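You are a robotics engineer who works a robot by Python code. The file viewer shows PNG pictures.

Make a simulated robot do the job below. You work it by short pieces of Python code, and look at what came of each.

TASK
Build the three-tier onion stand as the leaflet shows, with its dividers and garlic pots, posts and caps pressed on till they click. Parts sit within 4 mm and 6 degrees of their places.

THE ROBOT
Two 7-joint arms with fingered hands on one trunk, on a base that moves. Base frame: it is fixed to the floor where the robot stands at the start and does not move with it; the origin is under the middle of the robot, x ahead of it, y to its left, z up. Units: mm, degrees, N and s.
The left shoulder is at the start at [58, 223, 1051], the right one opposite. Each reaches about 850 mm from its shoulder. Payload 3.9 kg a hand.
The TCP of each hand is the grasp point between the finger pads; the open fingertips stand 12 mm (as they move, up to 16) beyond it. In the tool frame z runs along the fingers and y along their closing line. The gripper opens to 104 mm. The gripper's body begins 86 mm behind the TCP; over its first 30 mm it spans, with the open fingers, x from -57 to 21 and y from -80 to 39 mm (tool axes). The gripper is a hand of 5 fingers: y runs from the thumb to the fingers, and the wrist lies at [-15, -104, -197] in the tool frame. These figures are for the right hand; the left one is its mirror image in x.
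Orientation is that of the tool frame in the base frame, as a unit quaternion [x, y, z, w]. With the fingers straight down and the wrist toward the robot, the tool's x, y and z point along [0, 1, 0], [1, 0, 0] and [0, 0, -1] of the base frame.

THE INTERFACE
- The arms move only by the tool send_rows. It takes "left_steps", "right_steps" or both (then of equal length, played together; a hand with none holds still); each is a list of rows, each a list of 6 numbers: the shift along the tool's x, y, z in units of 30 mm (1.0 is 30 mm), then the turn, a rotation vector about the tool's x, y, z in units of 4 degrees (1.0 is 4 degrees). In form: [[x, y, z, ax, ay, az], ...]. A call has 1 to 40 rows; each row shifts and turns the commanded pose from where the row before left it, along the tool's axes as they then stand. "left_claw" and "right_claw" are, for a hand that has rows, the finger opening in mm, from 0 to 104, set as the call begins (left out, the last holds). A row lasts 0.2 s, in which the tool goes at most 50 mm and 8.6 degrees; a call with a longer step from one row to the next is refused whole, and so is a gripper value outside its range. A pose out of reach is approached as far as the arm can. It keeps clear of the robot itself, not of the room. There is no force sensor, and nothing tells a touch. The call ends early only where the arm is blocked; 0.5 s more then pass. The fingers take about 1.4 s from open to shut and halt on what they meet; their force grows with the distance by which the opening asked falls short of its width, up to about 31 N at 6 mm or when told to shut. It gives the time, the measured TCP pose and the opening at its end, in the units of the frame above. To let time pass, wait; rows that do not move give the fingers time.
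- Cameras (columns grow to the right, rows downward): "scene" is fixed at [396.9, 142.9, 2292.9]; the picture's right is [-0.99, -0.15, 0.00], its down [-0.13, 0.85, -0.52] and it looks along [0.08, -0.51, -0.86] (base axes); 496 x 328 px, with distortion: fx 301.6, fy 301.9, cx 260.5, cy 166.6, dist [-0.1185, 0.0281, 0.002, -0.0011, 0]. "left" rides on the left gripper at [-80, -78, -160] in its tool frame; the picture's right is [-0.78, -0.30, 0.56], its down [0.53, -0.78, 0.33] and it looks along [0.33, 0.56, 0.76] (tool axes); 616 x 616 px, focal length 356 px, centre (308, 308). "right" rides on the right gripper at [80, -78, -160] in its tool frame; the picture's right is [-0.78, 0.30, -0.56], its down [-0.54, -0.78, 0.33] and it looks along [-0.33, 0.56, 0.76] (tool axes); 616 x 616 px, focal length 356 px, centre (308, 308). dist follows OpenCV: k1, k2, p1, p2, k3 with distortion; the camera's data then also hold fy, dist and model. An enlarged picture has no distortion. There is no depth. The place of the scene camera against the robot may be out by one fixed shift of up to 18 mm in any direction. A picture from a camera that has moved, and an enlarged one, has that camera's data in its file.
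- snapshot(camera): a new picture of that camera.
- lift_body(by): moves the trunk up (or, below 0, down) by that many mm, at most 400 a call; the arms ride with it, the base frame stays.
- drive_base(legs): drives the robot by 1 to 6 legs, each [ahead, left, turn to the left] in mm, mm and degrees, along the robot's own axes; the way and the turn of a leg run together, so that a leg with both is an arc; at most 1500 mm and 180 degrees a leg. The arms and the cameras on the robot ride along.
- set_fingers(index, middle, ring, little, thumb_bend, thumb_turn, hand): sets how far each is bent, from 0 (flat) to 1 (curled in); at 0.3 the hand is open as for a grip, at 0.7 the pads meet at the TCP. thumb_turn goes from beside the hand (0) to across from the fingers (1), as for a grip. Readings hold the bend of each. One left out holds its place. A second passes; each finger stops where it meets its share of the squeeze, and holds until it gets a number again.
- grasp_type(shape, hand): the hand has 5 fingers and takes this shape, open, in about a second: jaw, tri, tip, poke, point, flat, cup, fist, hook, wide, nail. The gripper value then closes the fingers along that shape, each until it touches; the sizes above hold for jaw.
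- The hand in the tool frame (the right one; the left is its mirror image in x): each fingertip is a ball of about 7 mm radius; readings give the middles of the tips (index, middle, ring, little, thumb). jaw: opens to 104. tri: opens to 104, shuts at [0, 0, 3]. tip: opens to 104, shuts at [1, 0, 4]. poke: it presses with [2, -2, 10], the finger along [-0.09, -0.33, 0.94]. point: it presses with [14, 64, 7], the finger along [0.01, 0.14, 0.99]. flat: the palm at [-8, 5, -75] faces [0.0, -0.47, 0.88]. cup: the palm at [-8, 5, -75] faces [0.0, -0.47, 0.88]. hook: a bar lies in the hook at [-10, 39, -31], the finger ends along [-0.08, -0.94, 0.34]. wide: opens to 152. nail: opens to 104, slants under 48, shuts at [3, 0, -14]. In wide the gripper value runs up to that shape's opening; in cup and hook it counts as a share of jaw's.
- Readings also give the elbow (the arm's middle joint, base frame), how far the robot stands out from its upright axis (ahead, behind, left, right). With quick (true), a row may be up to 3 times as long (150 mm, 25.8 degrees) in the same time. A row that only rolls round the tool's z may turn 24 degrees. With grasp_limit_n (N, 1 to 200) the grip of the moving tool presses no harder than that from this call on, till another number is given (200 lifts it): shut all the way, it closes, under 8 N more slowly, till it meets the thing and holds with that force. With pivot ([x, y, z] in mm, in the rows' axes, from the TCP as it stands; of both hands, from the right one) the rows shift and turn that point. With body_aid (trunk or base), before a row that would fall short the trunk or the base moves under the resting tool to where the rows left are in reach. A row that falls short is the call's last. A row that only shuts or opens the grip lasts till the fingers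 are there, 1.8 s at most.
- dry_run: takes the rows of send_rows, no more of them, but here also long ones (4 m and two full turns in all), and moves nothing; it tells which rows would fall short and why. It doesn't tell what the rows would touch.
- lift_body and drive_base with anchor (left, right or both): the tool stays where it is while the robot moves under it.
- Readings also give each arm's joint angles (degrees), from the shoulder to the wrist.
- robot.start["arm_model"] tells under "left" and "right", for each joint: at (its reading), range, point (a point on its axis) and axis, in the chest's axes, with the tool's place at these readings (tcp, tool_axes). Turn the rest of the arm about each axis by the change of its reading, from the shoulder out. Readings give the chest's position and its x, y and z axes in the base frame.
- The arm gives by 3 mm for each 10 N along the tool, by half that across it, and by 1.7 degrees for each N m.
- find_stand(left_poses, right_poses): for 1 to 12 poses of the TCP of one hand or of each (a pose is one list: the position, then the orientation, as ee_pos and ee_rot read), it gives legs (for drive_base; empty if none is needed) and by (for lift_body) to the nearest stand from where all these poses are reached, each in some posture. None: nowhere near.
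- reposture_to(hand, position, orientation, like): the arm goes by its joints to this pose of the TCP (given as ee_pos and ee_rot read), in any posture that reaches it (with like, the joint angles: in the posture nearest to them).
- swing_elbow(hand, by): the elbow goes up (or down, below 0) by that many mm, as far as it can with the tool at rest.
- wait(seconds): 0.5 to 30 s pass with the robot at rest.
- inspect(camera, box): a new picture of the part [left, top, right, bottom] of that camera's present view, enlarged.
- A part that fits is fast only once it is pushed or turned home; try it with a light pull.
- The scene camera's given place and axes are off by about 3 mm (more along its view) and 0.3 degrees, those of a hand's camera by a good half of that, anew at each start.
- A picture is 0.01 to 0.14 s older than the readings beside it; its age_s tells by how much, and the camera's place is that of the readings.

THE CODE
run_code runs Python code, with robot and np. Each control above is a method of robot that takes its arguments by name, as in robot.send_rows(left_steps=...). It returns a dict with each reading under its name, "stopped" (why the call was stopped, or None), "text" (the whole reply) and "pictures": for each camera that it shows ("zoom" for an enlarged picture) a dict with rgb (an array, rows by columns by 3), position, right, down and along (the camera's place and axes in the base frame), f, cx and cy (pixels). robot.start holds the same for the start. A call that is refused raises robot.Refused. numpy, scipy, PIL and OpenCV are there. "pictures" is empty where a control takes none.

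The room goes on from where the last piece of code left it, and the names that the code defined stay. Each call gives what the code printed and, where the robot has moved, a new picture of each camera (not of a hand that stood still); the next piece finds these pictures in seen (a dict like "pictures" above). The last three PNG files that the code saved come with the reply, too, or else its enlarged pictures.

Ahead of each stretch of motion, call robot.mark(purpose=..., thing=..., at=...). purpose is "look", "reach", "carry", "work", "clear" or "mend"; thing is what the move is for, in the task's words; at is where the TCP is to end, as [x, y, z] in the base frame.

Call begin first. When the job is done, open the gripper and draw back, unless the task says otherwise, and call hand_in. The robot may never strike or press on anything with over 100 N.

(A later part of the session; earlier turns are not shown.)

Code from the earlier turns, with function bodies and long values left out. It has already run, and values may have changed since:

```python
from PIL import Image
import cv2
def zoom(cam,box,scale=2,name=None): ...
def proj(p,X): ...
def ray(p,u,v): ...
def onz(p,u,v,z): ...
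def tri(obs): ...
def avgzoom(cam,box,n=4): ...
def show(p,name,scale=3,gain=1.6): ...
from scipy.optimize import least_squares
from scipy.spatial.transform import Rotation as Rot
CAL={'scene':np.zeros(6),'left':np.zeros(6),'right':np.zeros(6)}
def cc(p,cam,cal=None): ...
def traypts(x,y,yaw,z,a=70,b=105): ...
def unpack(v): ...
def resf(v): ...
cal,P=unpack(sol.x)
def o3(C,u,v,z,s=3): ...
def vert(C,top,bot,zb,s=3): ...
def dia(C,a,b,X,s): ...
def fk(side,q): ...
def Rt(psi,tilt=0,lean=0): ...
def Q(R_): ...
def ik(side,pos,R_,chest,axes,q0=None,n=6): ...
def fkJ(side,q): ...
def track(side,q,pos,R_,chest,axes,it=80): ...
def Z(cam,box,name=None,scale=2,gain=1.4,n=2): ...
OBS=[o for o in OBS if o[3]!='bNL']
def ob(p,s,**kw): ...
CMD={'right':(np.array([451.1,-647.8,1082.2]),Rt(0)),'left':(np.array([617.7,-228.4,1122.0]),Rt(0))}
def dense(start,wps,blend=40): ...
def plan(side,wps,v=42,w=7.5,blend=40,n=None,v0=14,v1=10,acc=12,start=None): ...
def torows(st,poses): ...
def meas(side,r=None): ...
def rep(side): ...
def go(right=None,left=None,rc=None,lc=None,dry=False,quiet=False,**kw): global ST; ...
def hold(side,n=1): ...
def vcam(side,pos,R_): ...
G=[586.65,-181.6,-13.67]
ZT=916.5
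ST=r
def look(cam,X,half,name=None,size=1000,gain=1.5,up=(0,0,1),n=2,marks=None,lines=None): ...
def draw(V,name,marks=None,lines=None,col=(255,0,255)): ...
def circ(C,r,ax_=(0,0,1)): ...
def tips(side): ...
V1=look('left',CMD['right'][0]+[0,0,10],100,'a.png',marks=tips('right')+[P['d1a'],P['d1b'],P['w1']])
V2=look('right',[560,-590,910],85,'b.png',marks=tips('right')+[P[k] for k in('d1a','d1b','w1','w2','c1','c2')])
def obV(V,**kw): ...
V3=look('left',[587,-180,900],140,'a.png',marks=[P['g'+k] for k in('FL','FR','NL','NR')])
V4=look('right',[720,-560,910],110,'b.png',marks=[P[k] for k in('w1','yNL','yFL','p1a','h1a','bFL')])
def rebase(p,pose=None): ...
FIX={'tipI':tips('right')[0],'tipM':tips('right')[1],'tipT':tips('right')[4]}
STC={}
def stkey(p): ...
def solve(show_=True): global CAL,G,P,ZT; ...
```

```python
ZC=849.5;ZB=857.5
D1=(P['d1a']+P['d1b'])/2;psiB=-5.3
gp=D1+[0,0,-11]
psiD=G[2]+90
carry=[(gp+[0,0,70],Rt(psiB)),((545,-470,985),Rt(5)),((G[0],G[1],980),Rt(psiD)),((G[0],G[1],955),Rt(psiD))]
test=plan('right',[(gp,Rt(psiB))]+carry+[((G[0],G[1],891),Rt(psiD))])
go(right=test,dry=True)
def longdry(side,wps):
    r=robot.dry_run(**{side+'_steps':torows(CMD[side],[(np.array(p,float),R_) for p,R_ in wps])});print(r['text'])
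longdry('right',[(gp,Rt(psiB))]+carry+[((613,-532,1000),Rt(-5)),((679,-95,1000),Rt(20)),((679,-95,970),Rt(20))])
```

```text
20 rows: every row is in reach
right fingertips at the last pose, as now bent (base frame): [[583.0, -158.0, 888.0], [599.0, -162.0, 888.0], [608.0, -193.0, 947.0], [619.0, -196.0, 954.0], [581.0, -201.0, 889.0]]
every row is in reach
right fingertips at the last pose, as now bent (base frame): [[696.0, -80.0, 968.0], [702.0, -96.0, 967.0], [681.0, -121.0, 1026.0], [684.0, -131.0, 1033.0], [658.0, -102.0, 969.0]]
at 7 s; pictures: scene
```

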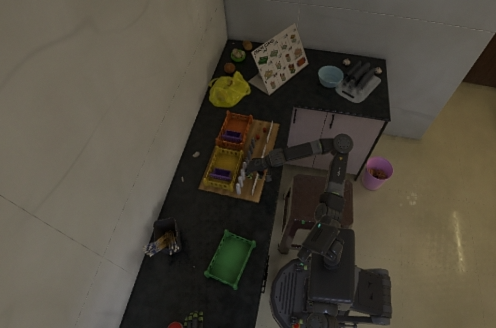

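```python
robot.mark(purpose='reach',thing='first divider',at=gp.round(1).tolist())
go(right=plan('right',[(gp,Rt(psiB))],v=20,v1=6))
r=go(right=hold('right'),rc=0)
print(r['right_bend'],r['right_fingertips'])
# cameras now use the commanded pose as their base
def cam_now(cam):
    raw=robot.snapshot(camera=cam)['pictures'][cam];raw['cam']=cam;return raw
def ccs(p):
    c=CAL[p['cam']]+(STC.get(stkey(p),0) if p['cam']!='scene' else 0);return cc(p,p['cam'],{p['cam']:c})
def look(cam,X,half,name=None,size=1000,gain=1.5,up=(0,0,1),n=2,marks=None,lines=None,pose=None):
    X=np.array(X,float)
    raw=rebase(cam_now(cam),pose);c=ccs(raw)
    d=X-c['position'];D=np.linalg.norm(d);a=d/D;rt=np.cross(a,up);rt/=np.linalg.norm(rt);dn=np.cross(a,rt)
    uv=proj(c,[X+half*(i*rt+j*dn) for i in(-1,1) for j in(-1,1)]);H_,W_=raw['rgb'].shape[:2]
    lo=np.maximum(uv.min(0),0);hi=np.minimum(uv.max(0),[W_,H_])
    p=avgzoom(cam,[int(lo[0]),int(lo[1]),int(np.ceil(hi[0])),int(np.ceil(hi[1]))],n);p['cam']=cam;rebase(p,pose);pc=ccs(p)
    f=size/2/half*D
    V=dict(position=c['position'],right=rt,down=dn,along=a,f=f,cx=size/2,cy=size/2,src=p,cam=cam,pc=pc)
    K1=np.array([[pc['f'],0,pc['cx']-.5],[0,pc['f'],pc['cy']-.5],[0,0,1]]);K2=np.array([[f,0,size/2-.5],[0,f,size/2-.5],[0,0,1]])
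    Hm=K2@np.array([rt,dn,a])@np.array([pc['right'],pc['down'],pc['along']]).T@np.linalg.inv(K1)
    V['rgb']=cv2.warpPerspective(p['rgb'],Hm,(size,size),flags=cv2.INTER_CUBIC);V['gain']=gain
    if name:draw(V,name,marks,lines)
    return V
def divlines(side='right',top=-11,dx=0,dy=0,L=136,H=50):
    p,R_=CMD[side];f=lambda x,y,z:p+R_@[x+dx,y+dy,z]
    return [[f(-L/2,y,top),f(L/2,y,top),f(L/2,y,top+H),f(-L/2,y,top+H),f(-L/2,y,top)] for y in(-1.5,1.5)]
V1=look('left',CMD['right'][0]+[0,0,10],80,'a.png',marks=tips('right'),lines=divlines())
V2=look('right',CMD['right'][0]+[0,10,-10],85,'b.png',marks=tips('right'),lines=divlines())
```

```text
t 8.2 3 rows
right cmd [ 535.  -592.2  896.2] meas-cmd [-0.6 -0.1  0.3] rot(base) [0.17, 0.15, 0.03] w 27.2 q [37.2, 108.1, -29.2, 123.9, 80.7, -49.8, 39.2] el [146.2, -701.4, 1142.1]
t 9.7 1 rows
right cmd [ 535.  -592.2  896.2] meas-cmd [-0.5 -0.2  0.6] rot(base) [0.17, 0.15, 0.03] w 0.0 q [37.3, 108.1, -29.2, 123.9, 80.7, -49.9, 39.2] el [146.2, -701.4, 1142.1]
[0.7, 0.71, 0.96, 0.97, 0.7, 1.0] [[8.5, 5.0, 4.0], [-7.6, 4.9, 3.1], [-25.7, -6.4, -57.1], [-35.8, -7.9, -63.3], [0.2, -7.0, 3.2]]
at 10 s; pictures: scene, right, a.png, b.png
```

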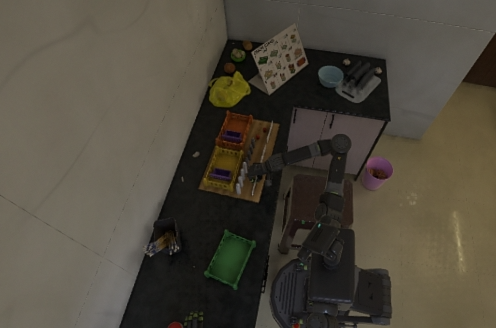

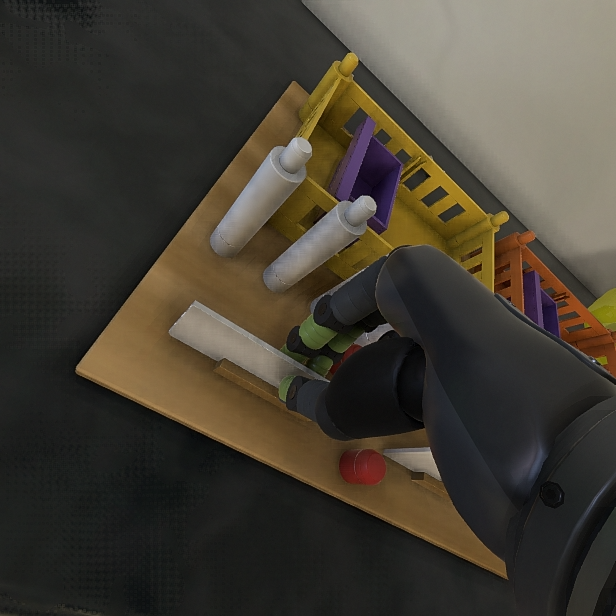

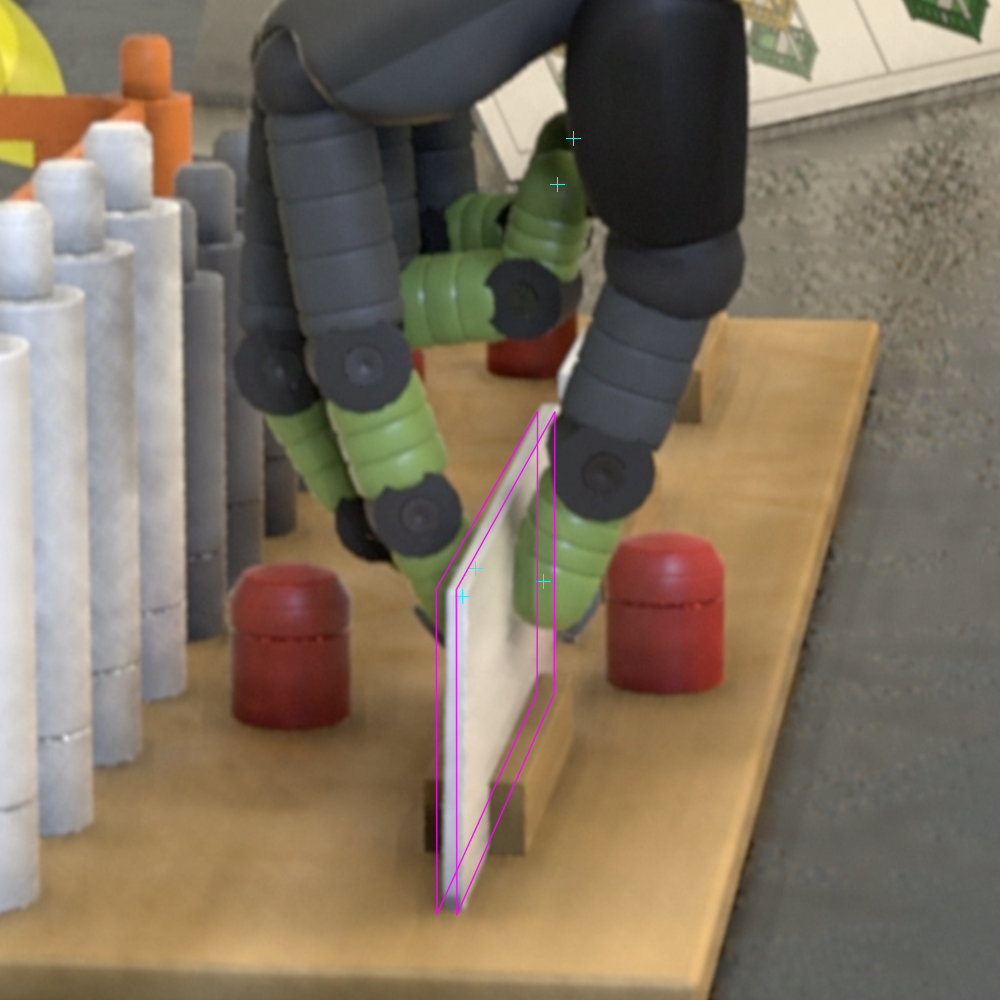

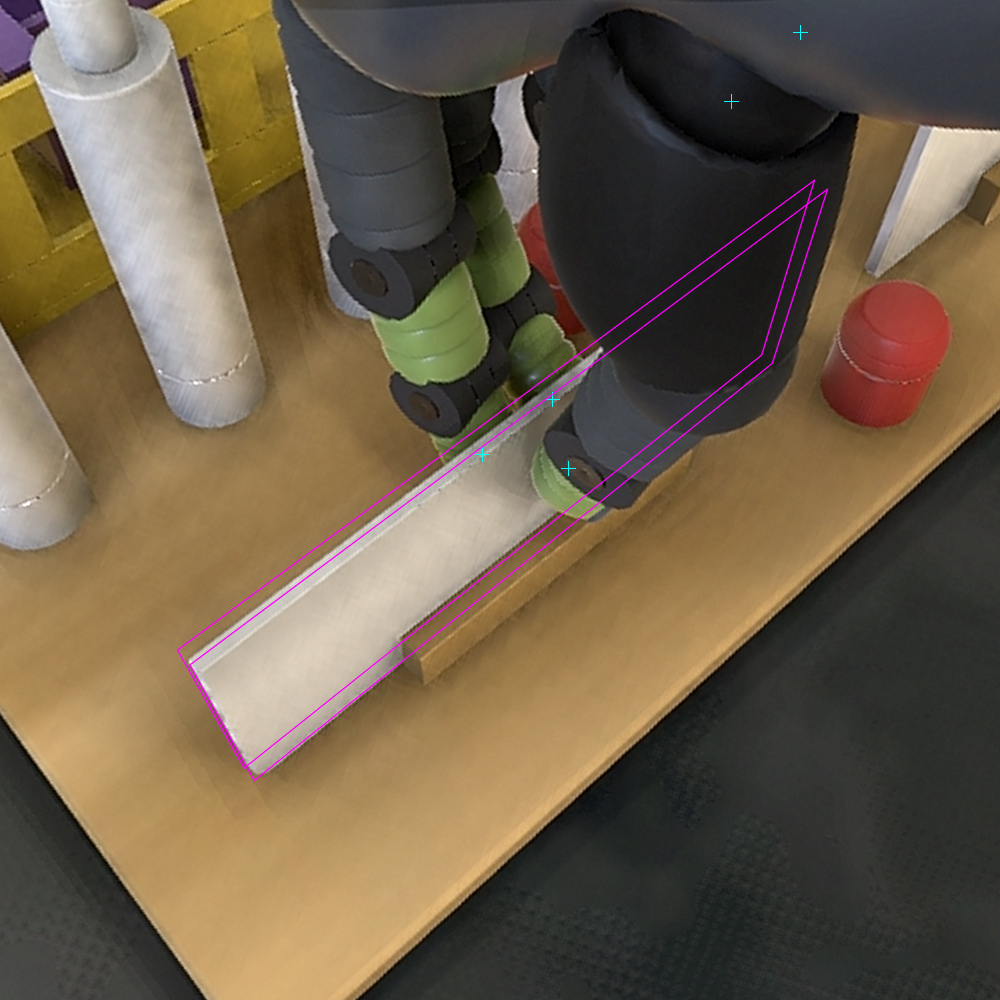

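```python
robot.mark(purpose='carry',thing='first divider',at=[G[0],G[1],950])
carry=[(gp+[0,0,75],Rt(psiB)),((545,-470,985),Rt(5)),((G[0],G[1]-10,985),Rt(psiD)),((G[0],G[1],950),Rt(psiD))]
r=go(right=plan('right',carry,blend=[35,60,35],v0=8))
print(r['right_bend'],r['right_fingertips'])
def trayframe(x,y,yaw):
    c,s=np.cos(np.radians(yaw)),np.sin(np.radians(yaw));return lambda u,v,z:np.array([x+c*u-s*v,y+s*u+c*v,z])
def traylines(x,y,yaw,zt):
    f=trayframe(x,y,yaw);L=[]
    for a in(-70,70):
        for b in(-105,105):L+=[circ(f(a,b,zt),4.5),circ(f(a,b,zt-14),10.5)]
        L.append([f(a*64/70,0,zt-18),f(a*68.5/70,0,zt-18),f(a*68.5/70,0,zt-65)])
    return L
V1=look('left',CMD['right'][0]+[0,0,-35],110,'a.png',lines=divlines(dy=-1)+traylines(*G,ZT))
V2=look('right',CMD['right'][0]+[-30,5,-35],75,'b.png',lines=divlines(dy=-1)+traylines(*G,ZT))
V3=look('scene',CMD['right'][0]+[0,0,-35],140,'c.png',lines=divlines(dy=-1)+traylines(*G,ZT),up=(1,0,0))
```

```text
t 14.6 18 rows
right cmd [ 585.7 -180.6  950. ] meas-cmd [-0.   0.2  2.2] rot(base) [0.03, 0.23, 0.04] w 0.0 q [-53.2, 146.5, 73.4, 103.3, 120.5, -48.0, -14.7] el [431.2, -553.8, 1173.2]
[0.7, 0.71, 1.0, 1.0, 0.7, 1.0] [[9.8, 4.0, 4.3], [-9.2, 4.7, 3.7], [-25.5, -4.5, -64.5], [-36.6, -5.0, -70.1], [-0.2, -6.0, 1.8]]
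at 15 s; pictures: scene, right, a.png, b.png, c.png
```

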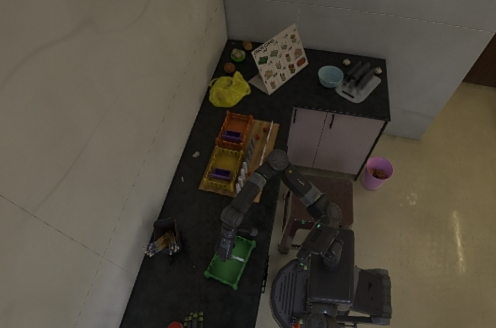

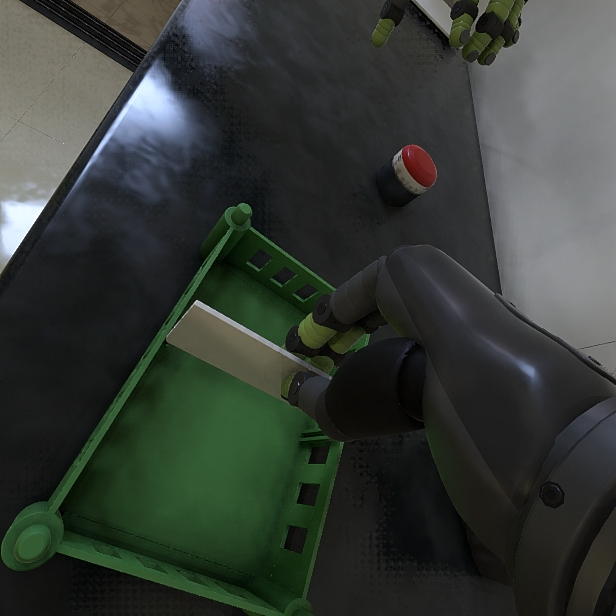

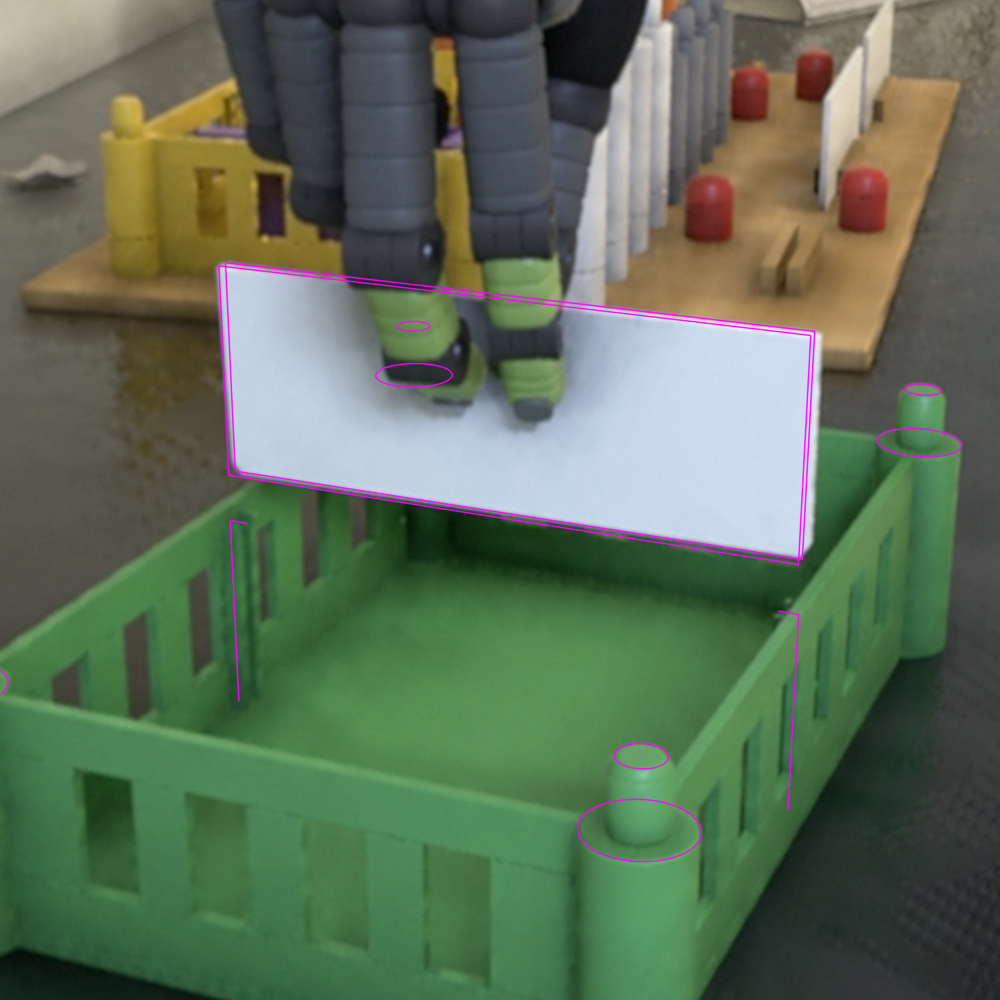

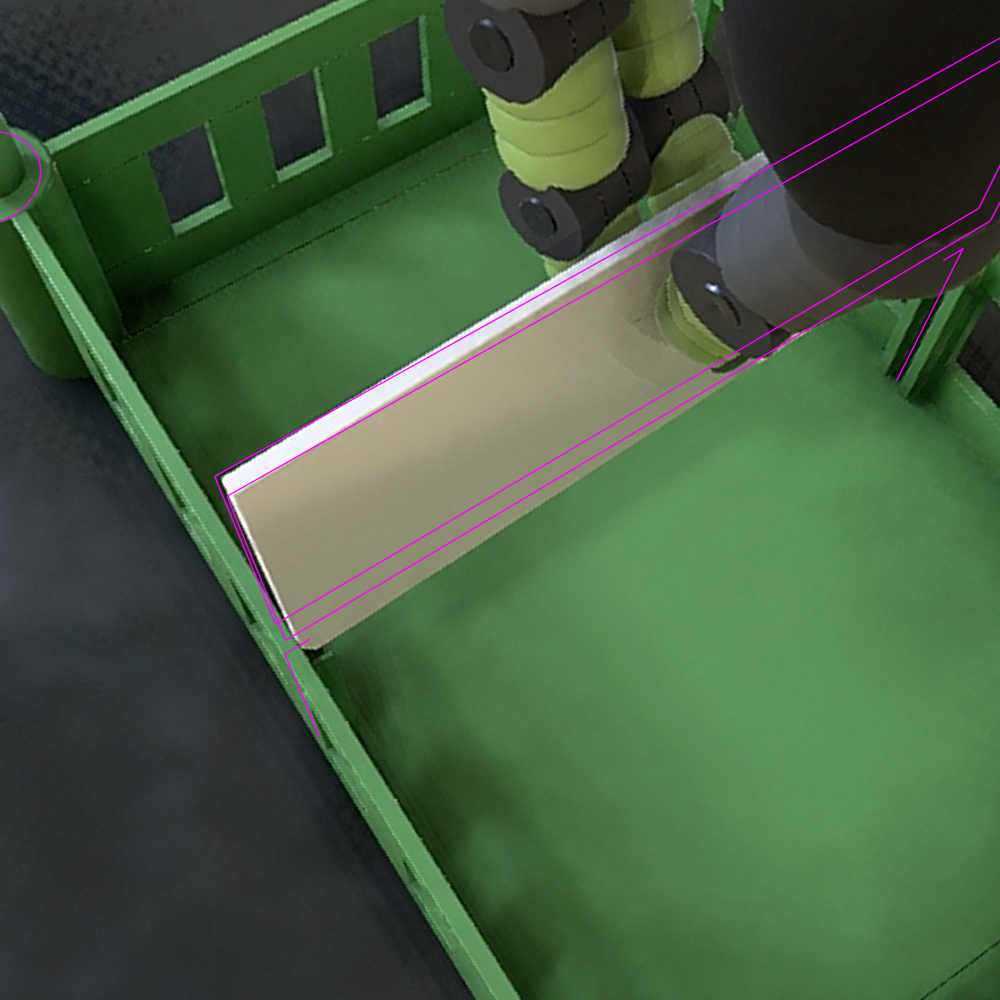

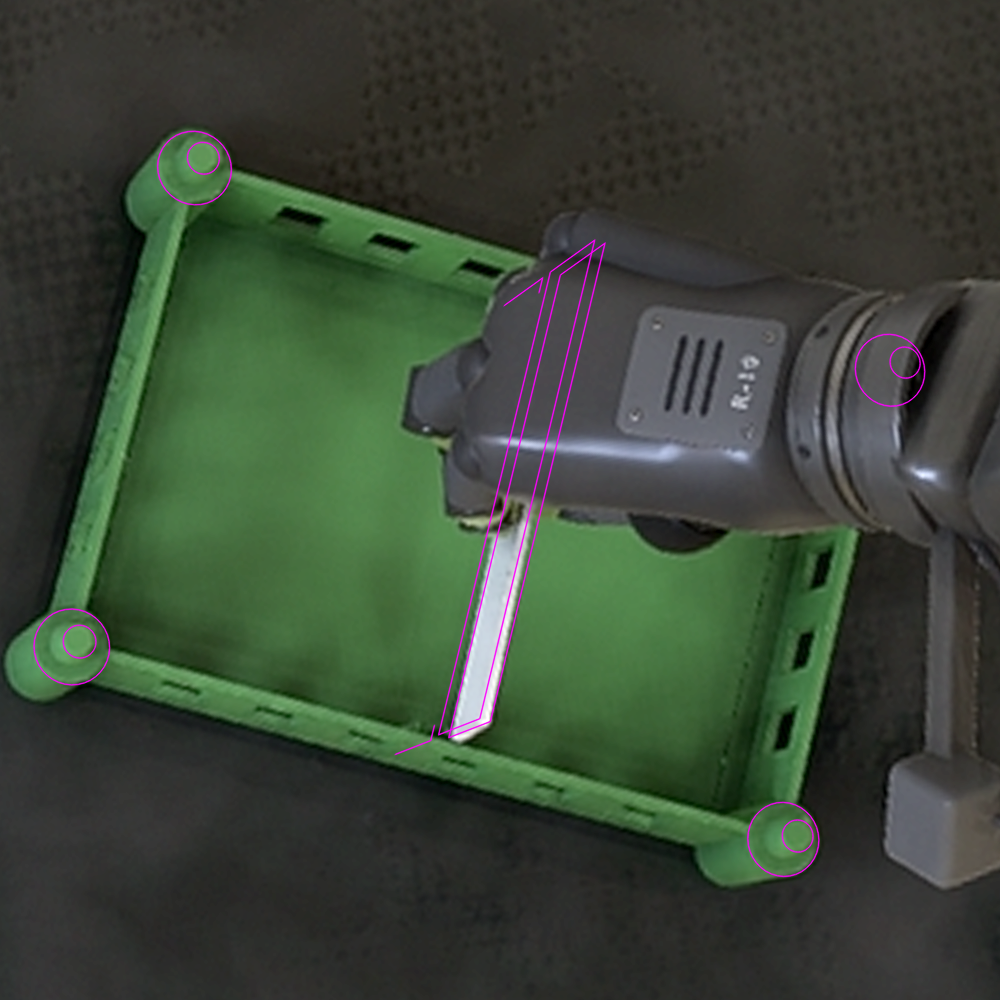

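```python
from scipy.ndimage import map_coordinates
def RV(d):return cv2.Rodrigues(np.radians(np.array(d,float)))[0]
def movecam(V,d,about):
    Rm=RV(d[3:6]);W=dict(V);W['position']=about+Rm@(V['position']-about)+d[:3]
    for k in('right','down','along'):W[k]=Rm@V[k]
    return W
def seg(A,B,t0=0,t1=1,n=14):
    t=np.linspace(t0,t1,n)[:,None];return np.array(A)*(1-t)+np.array(B)*t
def arc(C,r,axis,eye,a0,a1,n=14):
    """angle 0 faces the eye"""
    a=np.array(axis,float);a/=np.linalg.norm(a);e=eye-C;e=e-a*(e@a);e/=np.linalg.norm(e);g=np.cross(a,e);t=np.radians(np.linspace(a0,a1,n))
    return C+r*(np.outer(np.cos(t),e)+np.outer(np.sin(t),g))
def sil(A,B,r,eye,t0=0,t1=1,n=10,sides=(-1,1)):
    a=(B-A)/np.linalg.norm(B-A);e=eye-A;e=e-a*(e@a);D=np.linalg.norm(e);e/=D;g=np.cross(a,e);c=r/D;s=np.sqrt(1-c*c)
    return [seg(A+r*(c*e+k*s*g),B+r*(c*e+k*s*g),t0,t1,n) for k in sides]
def smooth(V):
    if 'sm' not in V:V['sm']=cv2.GaussianBlur(np.sqrt(V['rgb'].astype(np.float32))*16,(0,0),V.get('sig',1.5))
    return V['sm']
def efit(model,x0,sig,Rs=(12,8,5,4),thr=1.0,free=None):
    """model(x)-> list of (V, cam, polyline)"""
    x=np.array(x0,float);x0=x.copy();sig=np.array(sig,float)
    for R in Rs:
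        M=[]
        for V,c,l in model(x):
            uv=proj(c,l);t=np.gradient(uv,axis=0);t/=np.linalg.norm(t,axis=1)[:,None]+1e-9;nn=np.c_[-t[:,1],t[:,0]]
            s=np.arange(-R-1,R+1.01,.5);im=smooth(V);pr=0
            for o in(-2,0,2):
                q=uv[:,None]+o*t[:,None]+s[None,:,None]*nn[:,None]-.5
                pr=pr+np.stack([map_coordinates(im[...,k],[q[...,1],q[...,0]],order=1,mode='nearest') for k in range(3)],-1)/3
            g=np.linalg.norm(pr[:,2:]-pr[:,:-2],axis=-1);ss=s[1:-1]
            pk=np.zeros_like(g,bool);pk[:,1:-1]=(g[:,1:-1]>=g[:,2:])&(g[:,1:-1]>=g[:,:-2])
            sc=g*pk*np.exp(-.5*(ss/R)**2);j=sc.argmax(1);gm=(g*pk)[np.arange(len(j)),j]
            ok=(gm>thr)&(uv.min(1)>2)&(uv.max(1)<im.shape[0]-2)
            M.append((uv+ss[j][:,None]*nn,nn,ok*np.minimum(1,gm/(3*thr))/np.sqrt(len(l)/4)))
        def f(y):
            r=np.concatenate([((proj(c,l)-m[0])*m[1]).sum(1) for (V,c,l),m in zip(model(y),M)]);return r
        W=np.concatenate([m[2] for m in M])
        for it in range(3):
            r=f(x);J=np.stack([(f(x+1e-2*np.eye(len(x))[i])-r)/1e-2 for i in range(len(x))],1)
            w=W/np.sqrt(1+(r/(R/3))**2)/1.2
            A=np.r_[J*w[:,None],np.diag(1/sig)];b=np.r_[-r*w,(x0-x)/sig];x=x+np.linalg.lstsq(A,b,rcond=None)[0]
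    r=f(x);cov=np.sqrt(np.diag(np.linalg.inv(A.T@A)))
    print('fit: edges found %d%%, median %.1f px'%(100*(W>0).mean(),np.median(np.abs(r[W>0]))))
    return x,cov
def overlay(model,x,Vs,name,extra=None,w=800):
    ims=[]
    for V in Vs:
        im=draw(V,None)
        for V_,c,l in model(x)+(extra or []):
            if V_ is V:
                for u,v in proj(c,l):cv2.circle(im,(int(round((u-.5)*16)),int(round((v-.5)*16))),24,(255,0,255),-1,cv2.LINE_AA,4)
        ims.append(cv2.resize(im,(w,w),interpolation=cv2.INTER_AREA))
    Image.fromarray(np.concatenate(ims,1)).save(name)
UP=np.array([0,0,1.])
def pegedges(V,c,T,col=True):
    """T: peg top centre"""
    e=c['position'];L=[arc(T-2.2*UP,5.9,UP,e,120,240,8)] if False else []
    L+=[arc(T-14*UP,10.5,UP,e,-80,80,10)]+sil(T-14*UP,T-3*UP,6,e,.1,.95,5)
    return [(V,c,l) for l in L]
V4=look('right',traypts(*G,ZT-10)['NL'],22,size=500);V5=look('right',traypts(*G,ZT-10)['NR'],22,size=500);V6=look('right',traypts(*G,ZT-10)['FR'],22,size=500)
V7=look('right',trayframe(*G)(66,0,875),30,size=500)
ims=[draw(V,None,lines=traylines(*G,ZT)) for V in(V4,V5,V6,V7)]
Image.fromarray(np.concatenate([np.concatenate(ims[:2],1),np.concatenate(ims[2:],1)])).save('a.png')
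V8=look('right',trayframe(*G)(-64,0,908),18,'b.png',size=700,gain=1.8,lines=traylines(*G,ZT))
```

```text
at 15 s; pictures: a.png, b.png
```

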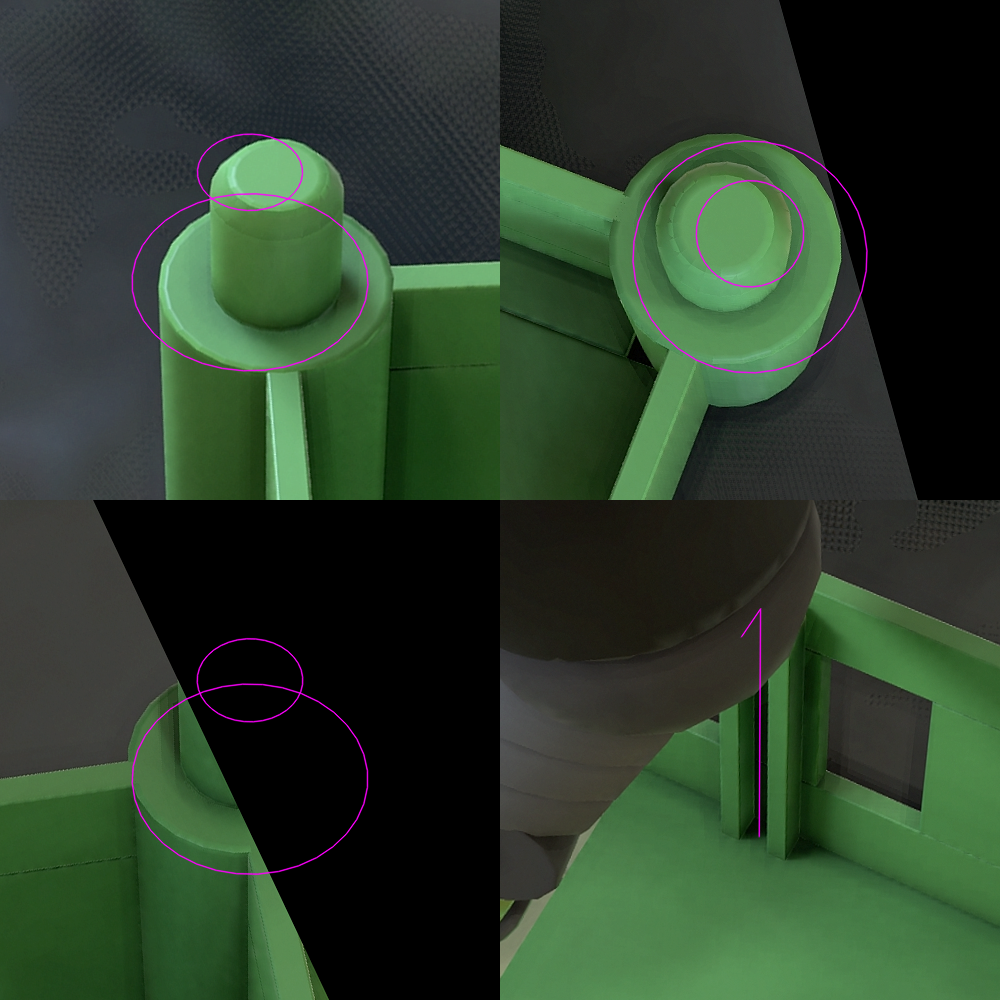

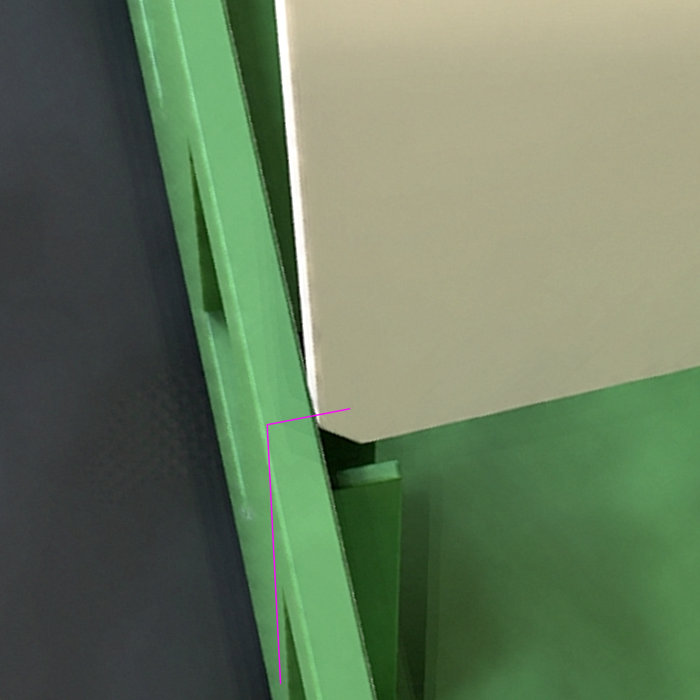

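```python
RC=10.25;RP=5.85
def pegedges(V,c,T,a=(-80,80)):
    e=c['position'];L=[arc(T-14*UP,RC,UP,e,*a,10)]+sil(T-14*UP,T-5*UP,RP,e,.1,.95,5)
    return [(V,c,l) for l in L]
def divpose(x):
    p,R_=CMD['right'];return p+R_@(np.array([0,0,14.])+x[:3]),R_@RV(x[3:6])
def divmodel_(x,VL,VR,VS):
    C,Rd=divpose(x);L,H=x[12]/2,x[13]/2;f=lambda a,b,c:C+Rd@[a,b,c]
    cr=movecam(VR,x[6:12],CMD['right'][0]);E=[]
    E+=[(VR,cr,l) for l in(seg(f(L-5,-1.5,H),f(0,-1.5,H)),seg(f(L-2,1.5,-H),f(0,1.5,-H)),seg(f(L-2,-1.5,-H),f(20,-1.5,-H)),seg(f(L,1.5,-H+2),f(L,1.5,H-15),n=6))]
    if VL:E+=[(VL,VL,l) for l in(seg(f(L-5,1.5,H),f(-L+5,1.5,H),n=20),seg(f(-L,1.5,-H+3),f(-L,1.5,H-5)),seg(f(L,-1.5,-H+3),f(L,-1.5,H-5)),seg(f(L-3,-1.5,-H),f(30,-1.5,-H),n=8),seg(f(-L+3,-1.5,-H),f(-38,-1.5,-H),n=8))]
    if VS:E+=[(VS,VS,l) for l in(seg(f(L-3,-1.5,-H),f(12,-1.5,-H)),seg(f(L-5,1.5,H),f(12,1.5,H)))]
    return E
def model(x):
    E=divmodel_(x,V1,V2,V3);T=traypts(*G,ZT)
    for V,k in((V4,'NL'),(V5,'NR')):
        c=movecam(V,x[6:12],CMD['right'][0]);E+=pegedges(V,c,T[k],(-170,170) if k=='NR' else (-80,80))
    c=movecam(V6,x[6:12],CMD['right'][0]);E+=[(V6,c,arc(T['FR']-14*UP,RC,UP,c['position'],-110,-10))]
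    return E
x0=np.r_[1.2,-2.2,0,3,0,0,-2,.4,1,0,0,0,135.5,50]
x,cv_=efit(model,x0,[3,3,3,4,3,3,2,2,2,.3,.3,.3,1,1],Rs=(14,10,7,5,4))
with np.printoptions(precision=2):print(x,'\n',cv_)
def intray(X,T):
    c,s=np.cos(np.radians(T[2])),np.sin(np.radians(T[2]));d=np.array(X)[:2]-T[:2];return np.array([c*d[0]+s*d[1],-s*d[0]+c*d[1],X[2]])
C,Rd=divpose(x)
for a in(1,-1):print([intray(C+Rd@[a*x[12]/2,0,b*x[13]/2],np.array(G)) for b in(1,-1)])
overlay(model,x,[V1,V2],'a.png');overlay(model,x,[V3,V4,V5,V6],'b.png',w=450)
```

```text
fit: edges found 98%, median 0.5 px
[  1.56  -0.58  -0.48   4.09  -0.55  -1.8   -2.28   0.61   0.58  -0.03  -0.02  -0.08 135.93  50.07] 
 [0.12 0.12 0.09 0.15 0.1  0.14 0.09 0.11 0.1  0.08 0.12 0.02 0.22 0.16]
[array([-69.2,  -4.5, 910.9]), array([-69.8,  -0.9, 960.9])]
[array([ 66.6,  -0.2, 912.1]), array([ 66.1,   3.4, 962. ])]
at 15 s; pictures: a.png, b.png
```

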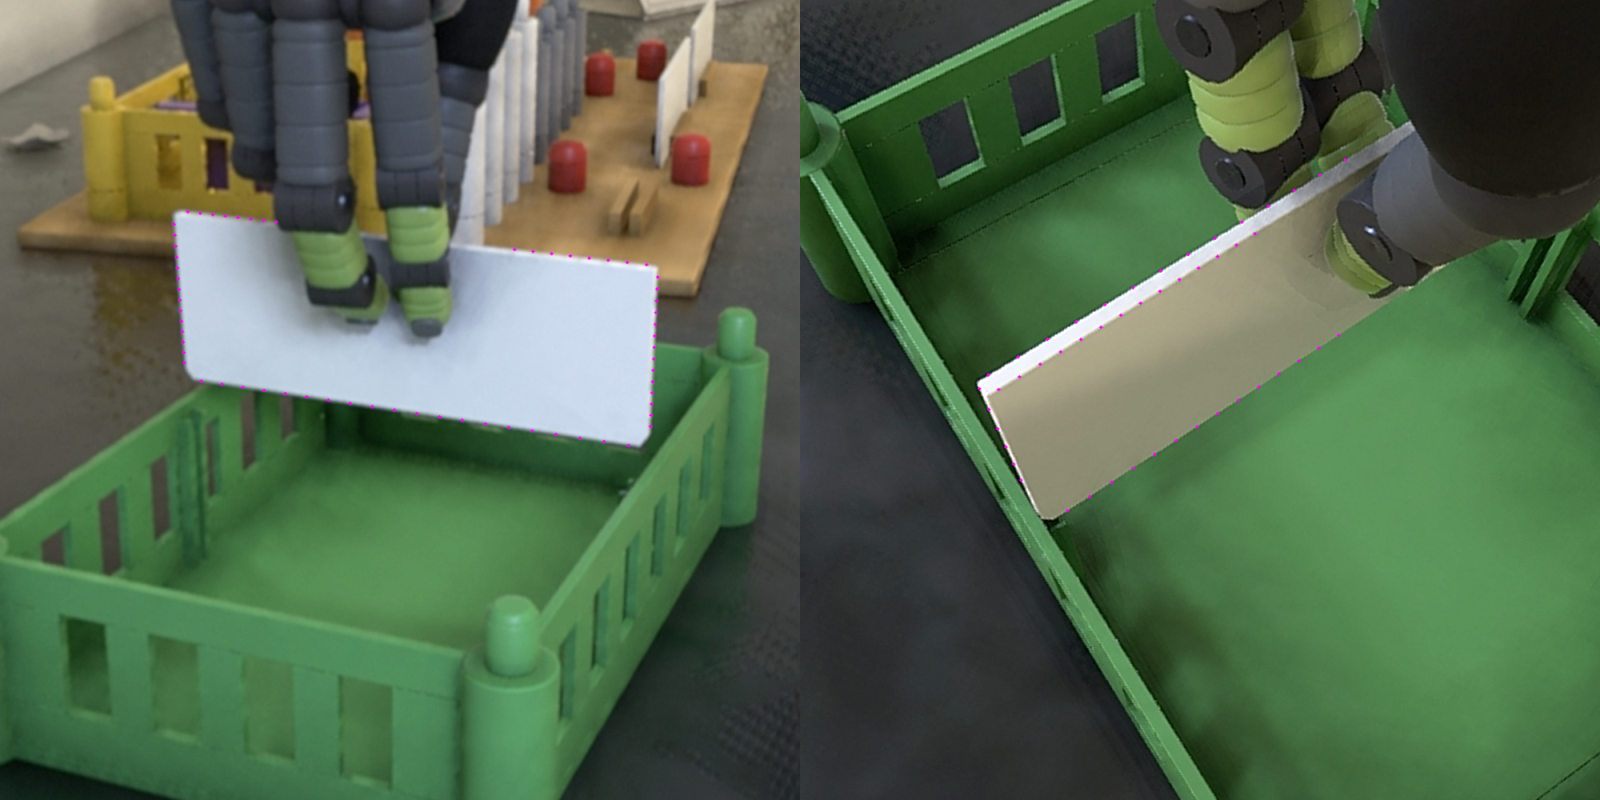

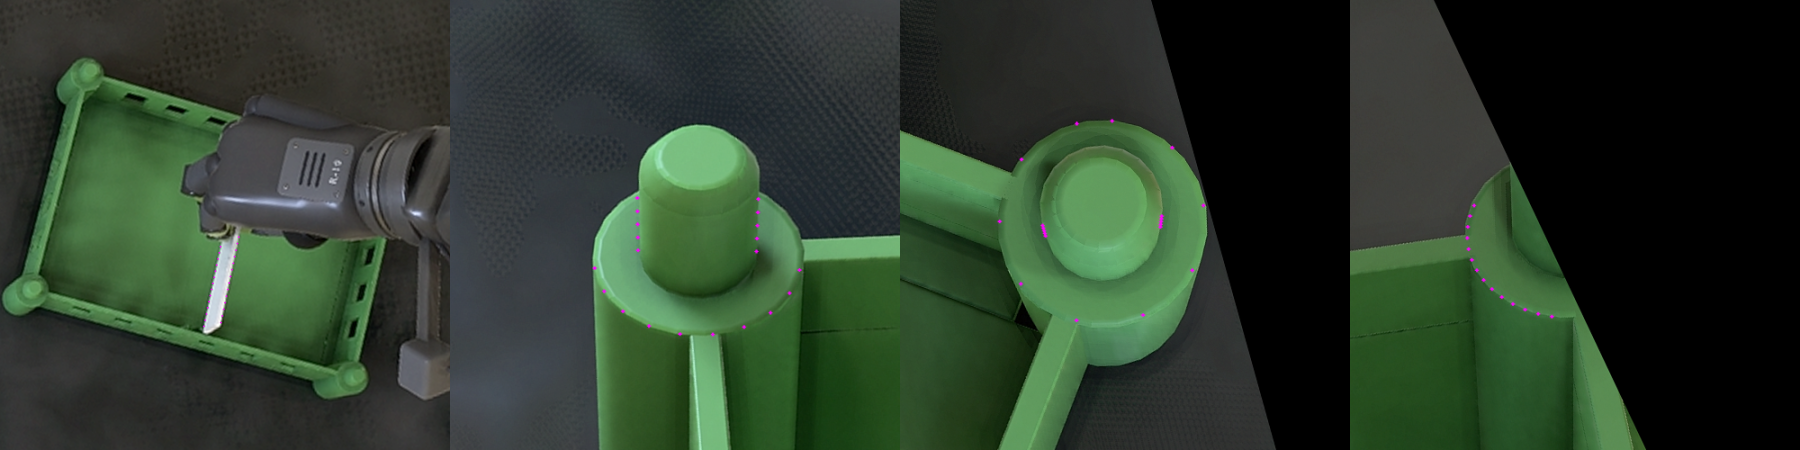

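```python
def retarget(C,Rd,Ct,Rt_,side='right'):
    p,R_=CMD[side];D=Rt_@Rd.T;return Ct+D@(p-C),D@R_
tp,tR=retarget(C,Rd,np.array([G[0],G[1],906+25]),Rt(G[2]+90))
robot.mark(purpose='carry',thing='first divider',at=(tp-[0,0,53.6]).round(1).tolist())
ps=plan('right',[(tp,tR),(tp-[0,0,14],tR)],v=7,w=2.5,blend=1,v0=5,v1=5)
go(right=ps,dry=True)
go(right=ps)
V1=look('left',[G[0],G[1],905],90,'a.png')
V2=look('right',trayframe(*G)(-45,0,905),45,'b.png',size=800)
```

```text
4 rows: every row is in reach
right fingertips at the last pose, as now bent (base frame): [[580.0, -174.0, 928.0], [597.0, -178.0, 928.0], [610.0, -196.0, 996.0], [621.0, -202.0, 1001.0], [586.0, -186.0, 929.0]]
t 15.8 4 rows
right cmd [ 587.3 -181.4  930.5] meas-cmd [1.1 0.9 0.6] rot(base) [0.16, 0.26, 0.1] w 0.0 q [-55.8, 144.0, 71.9, 106.0, 118.1, -41.6, -13.9] el [429.2, -565.0, 1157.4]
at 16 s; pictures: scene, right, a.png, b.png
```

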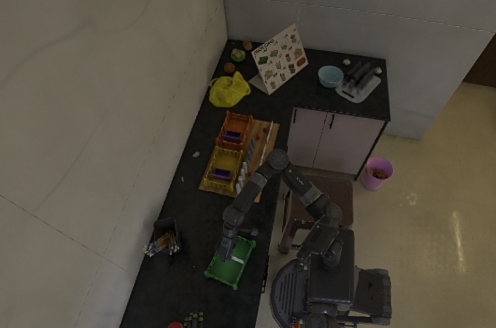

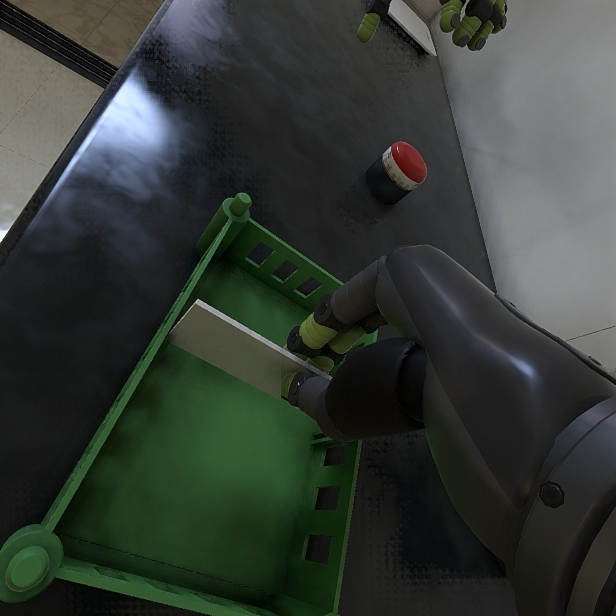

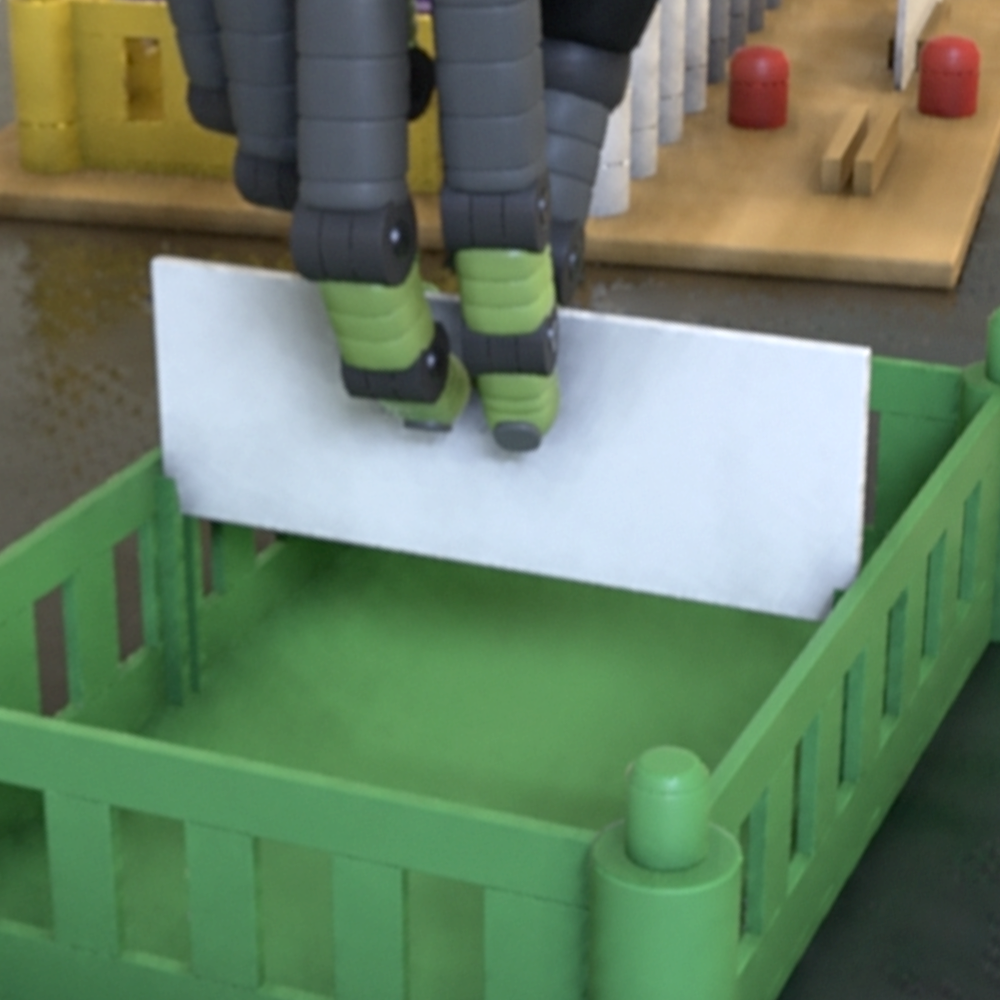

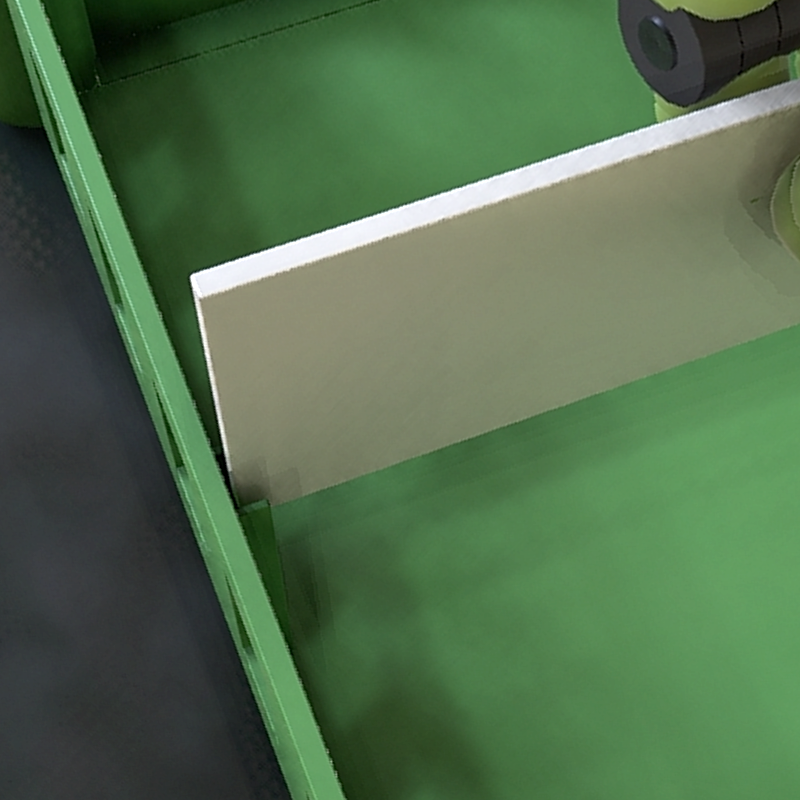

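```python
p,R_=CMD['right']
go(right=plan('right',[(p-[0,0,40.5],R_)],v=11,v0=8,v1=4))
V1=look('left',[G[0],G[1],890],130,'a.png',lines=traylines(*G,ZT))
```

```text
t 17.1 5 rows
right cmd [ 587.3 -181.4  890. ] meas-cmd [0.9 1.5 1.4] rot(base) [0.16, 0.26, 0.1] w 0.0 q [-58.7, 144.3, 68.6, 107.2, 114.3, -36.7, -13.4] el [433.4, -563.2, 1144.6]
at 17 s; pictures: scene, right, a.png
```

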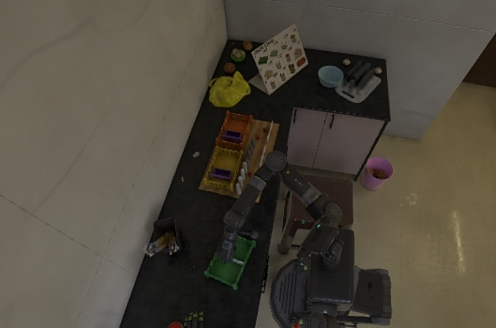

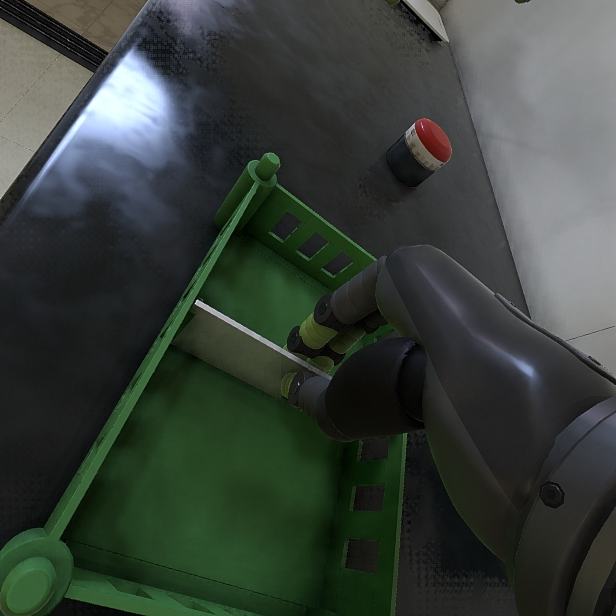

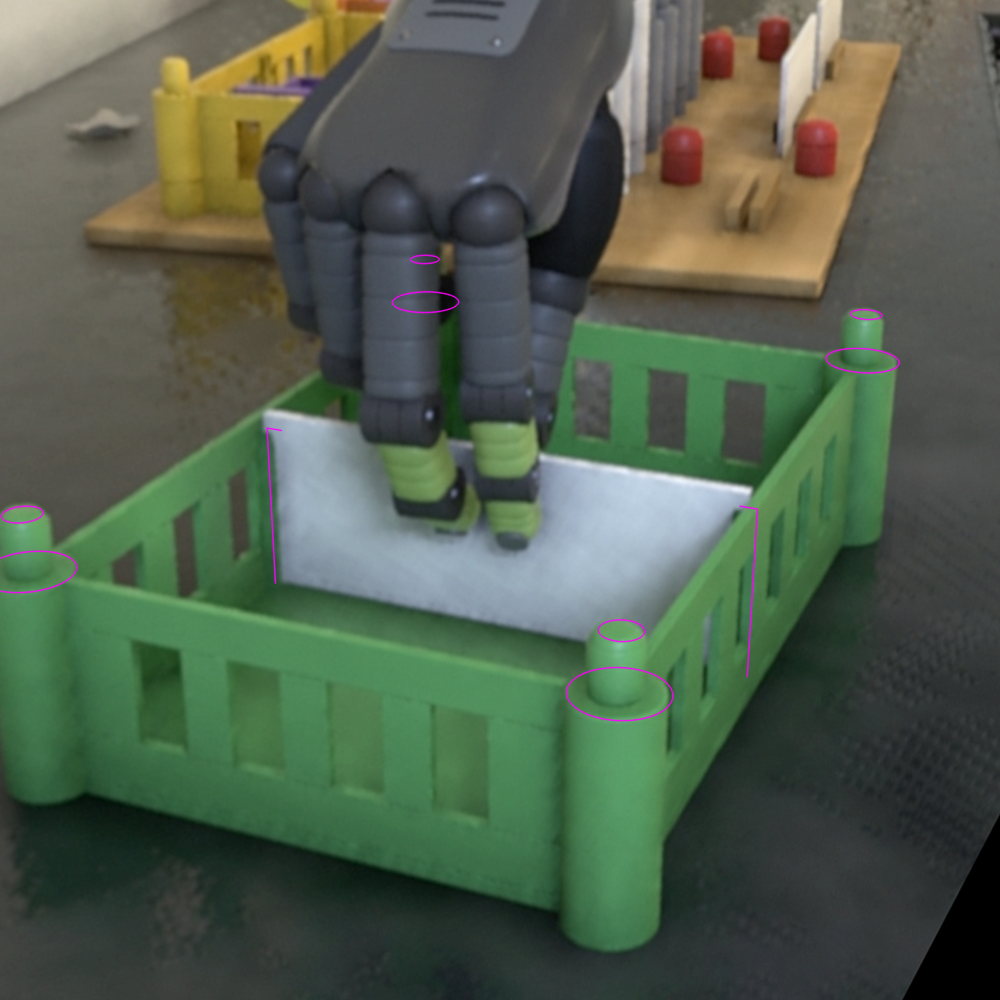

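```python
p,R_=CMD['right']
robot.mark(purpose='clear',thing='first divider',at=(p+[0,0,60]).round(1).tolist())
go(right=hold('right'),rc=36,quiet=True)
hov=P['w1']+[0,0,22]
ps=plan('right',[(p+[0,0,75],R_),((590,-380,1000),Rt(30)),(hov+[0,0,18],Rt(psiB)),(hov,Rt(psiB))],blend=[40,60,25])
go(right=ps,dry=True)
robot.mark(purpose='reach',thing='first white post',at=hov.round(1).tolist())
go(right=ps)
def postlines(T,Lb=85):return [circ(T,3.8),circ(T-14*UP,RC),circ(T-(14+Lb)*UP,RC)]
V1=look('right',P['w1']-[0,0,35],65,'a.png',lines=postlines(P['w1'])+postlines(P['w2']),marks=tips('right'))
V2=look('left',[G[0],G[1],890],135,'b.png',lines=traylines(*G,ZT))
longdry('right',[((613,-520,1010),Rt(-5)),((679,-95,1010),Rt(20)),((679,-95,970),Rt(20))])
```

```text
16 rows: every row is in reach
right fingertips at the last pose, as now bent (base frame): [[639.0, -524.0, 975.0], [637.0, -542.0, 975.0], [604.0, -555.0, 1035.0], [602.0, -566.0, 1041.0], [587.0, -529.0, 976.0]]
t 23.2 16 rows
right cmd [ 613.2 -531.7  978.3] meas-cmd [1.  2.3 1.7] rot(base) [0.24, -0.09, 0.11] w 36.3 q [-25.5, 108.0, 49.7, 112.2, 83.9, -68.3, 44.2] el [252.9, -694.6, 1138.5]
right hand would fall short: row 2, 3 (row 2: joint 2 at its end (1 is at the shoulder); short by 150.0 mm and 8.0 degrees; another posture of the arm reaches the last pose; with body_aid the robot looks for a place from which the rows are in reach)
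right fingertips at the last pose, as now bent (base frame): [[700.0, -77.0, 967.0], [706.0, -94.0, 967.0], [681.0, -120.0, 1027.0], [683.0, -132.0, 1032.0], [655.0, -103.0, 968.0]]
at 23 s; pictures: scene, right, a.png, b.png
```

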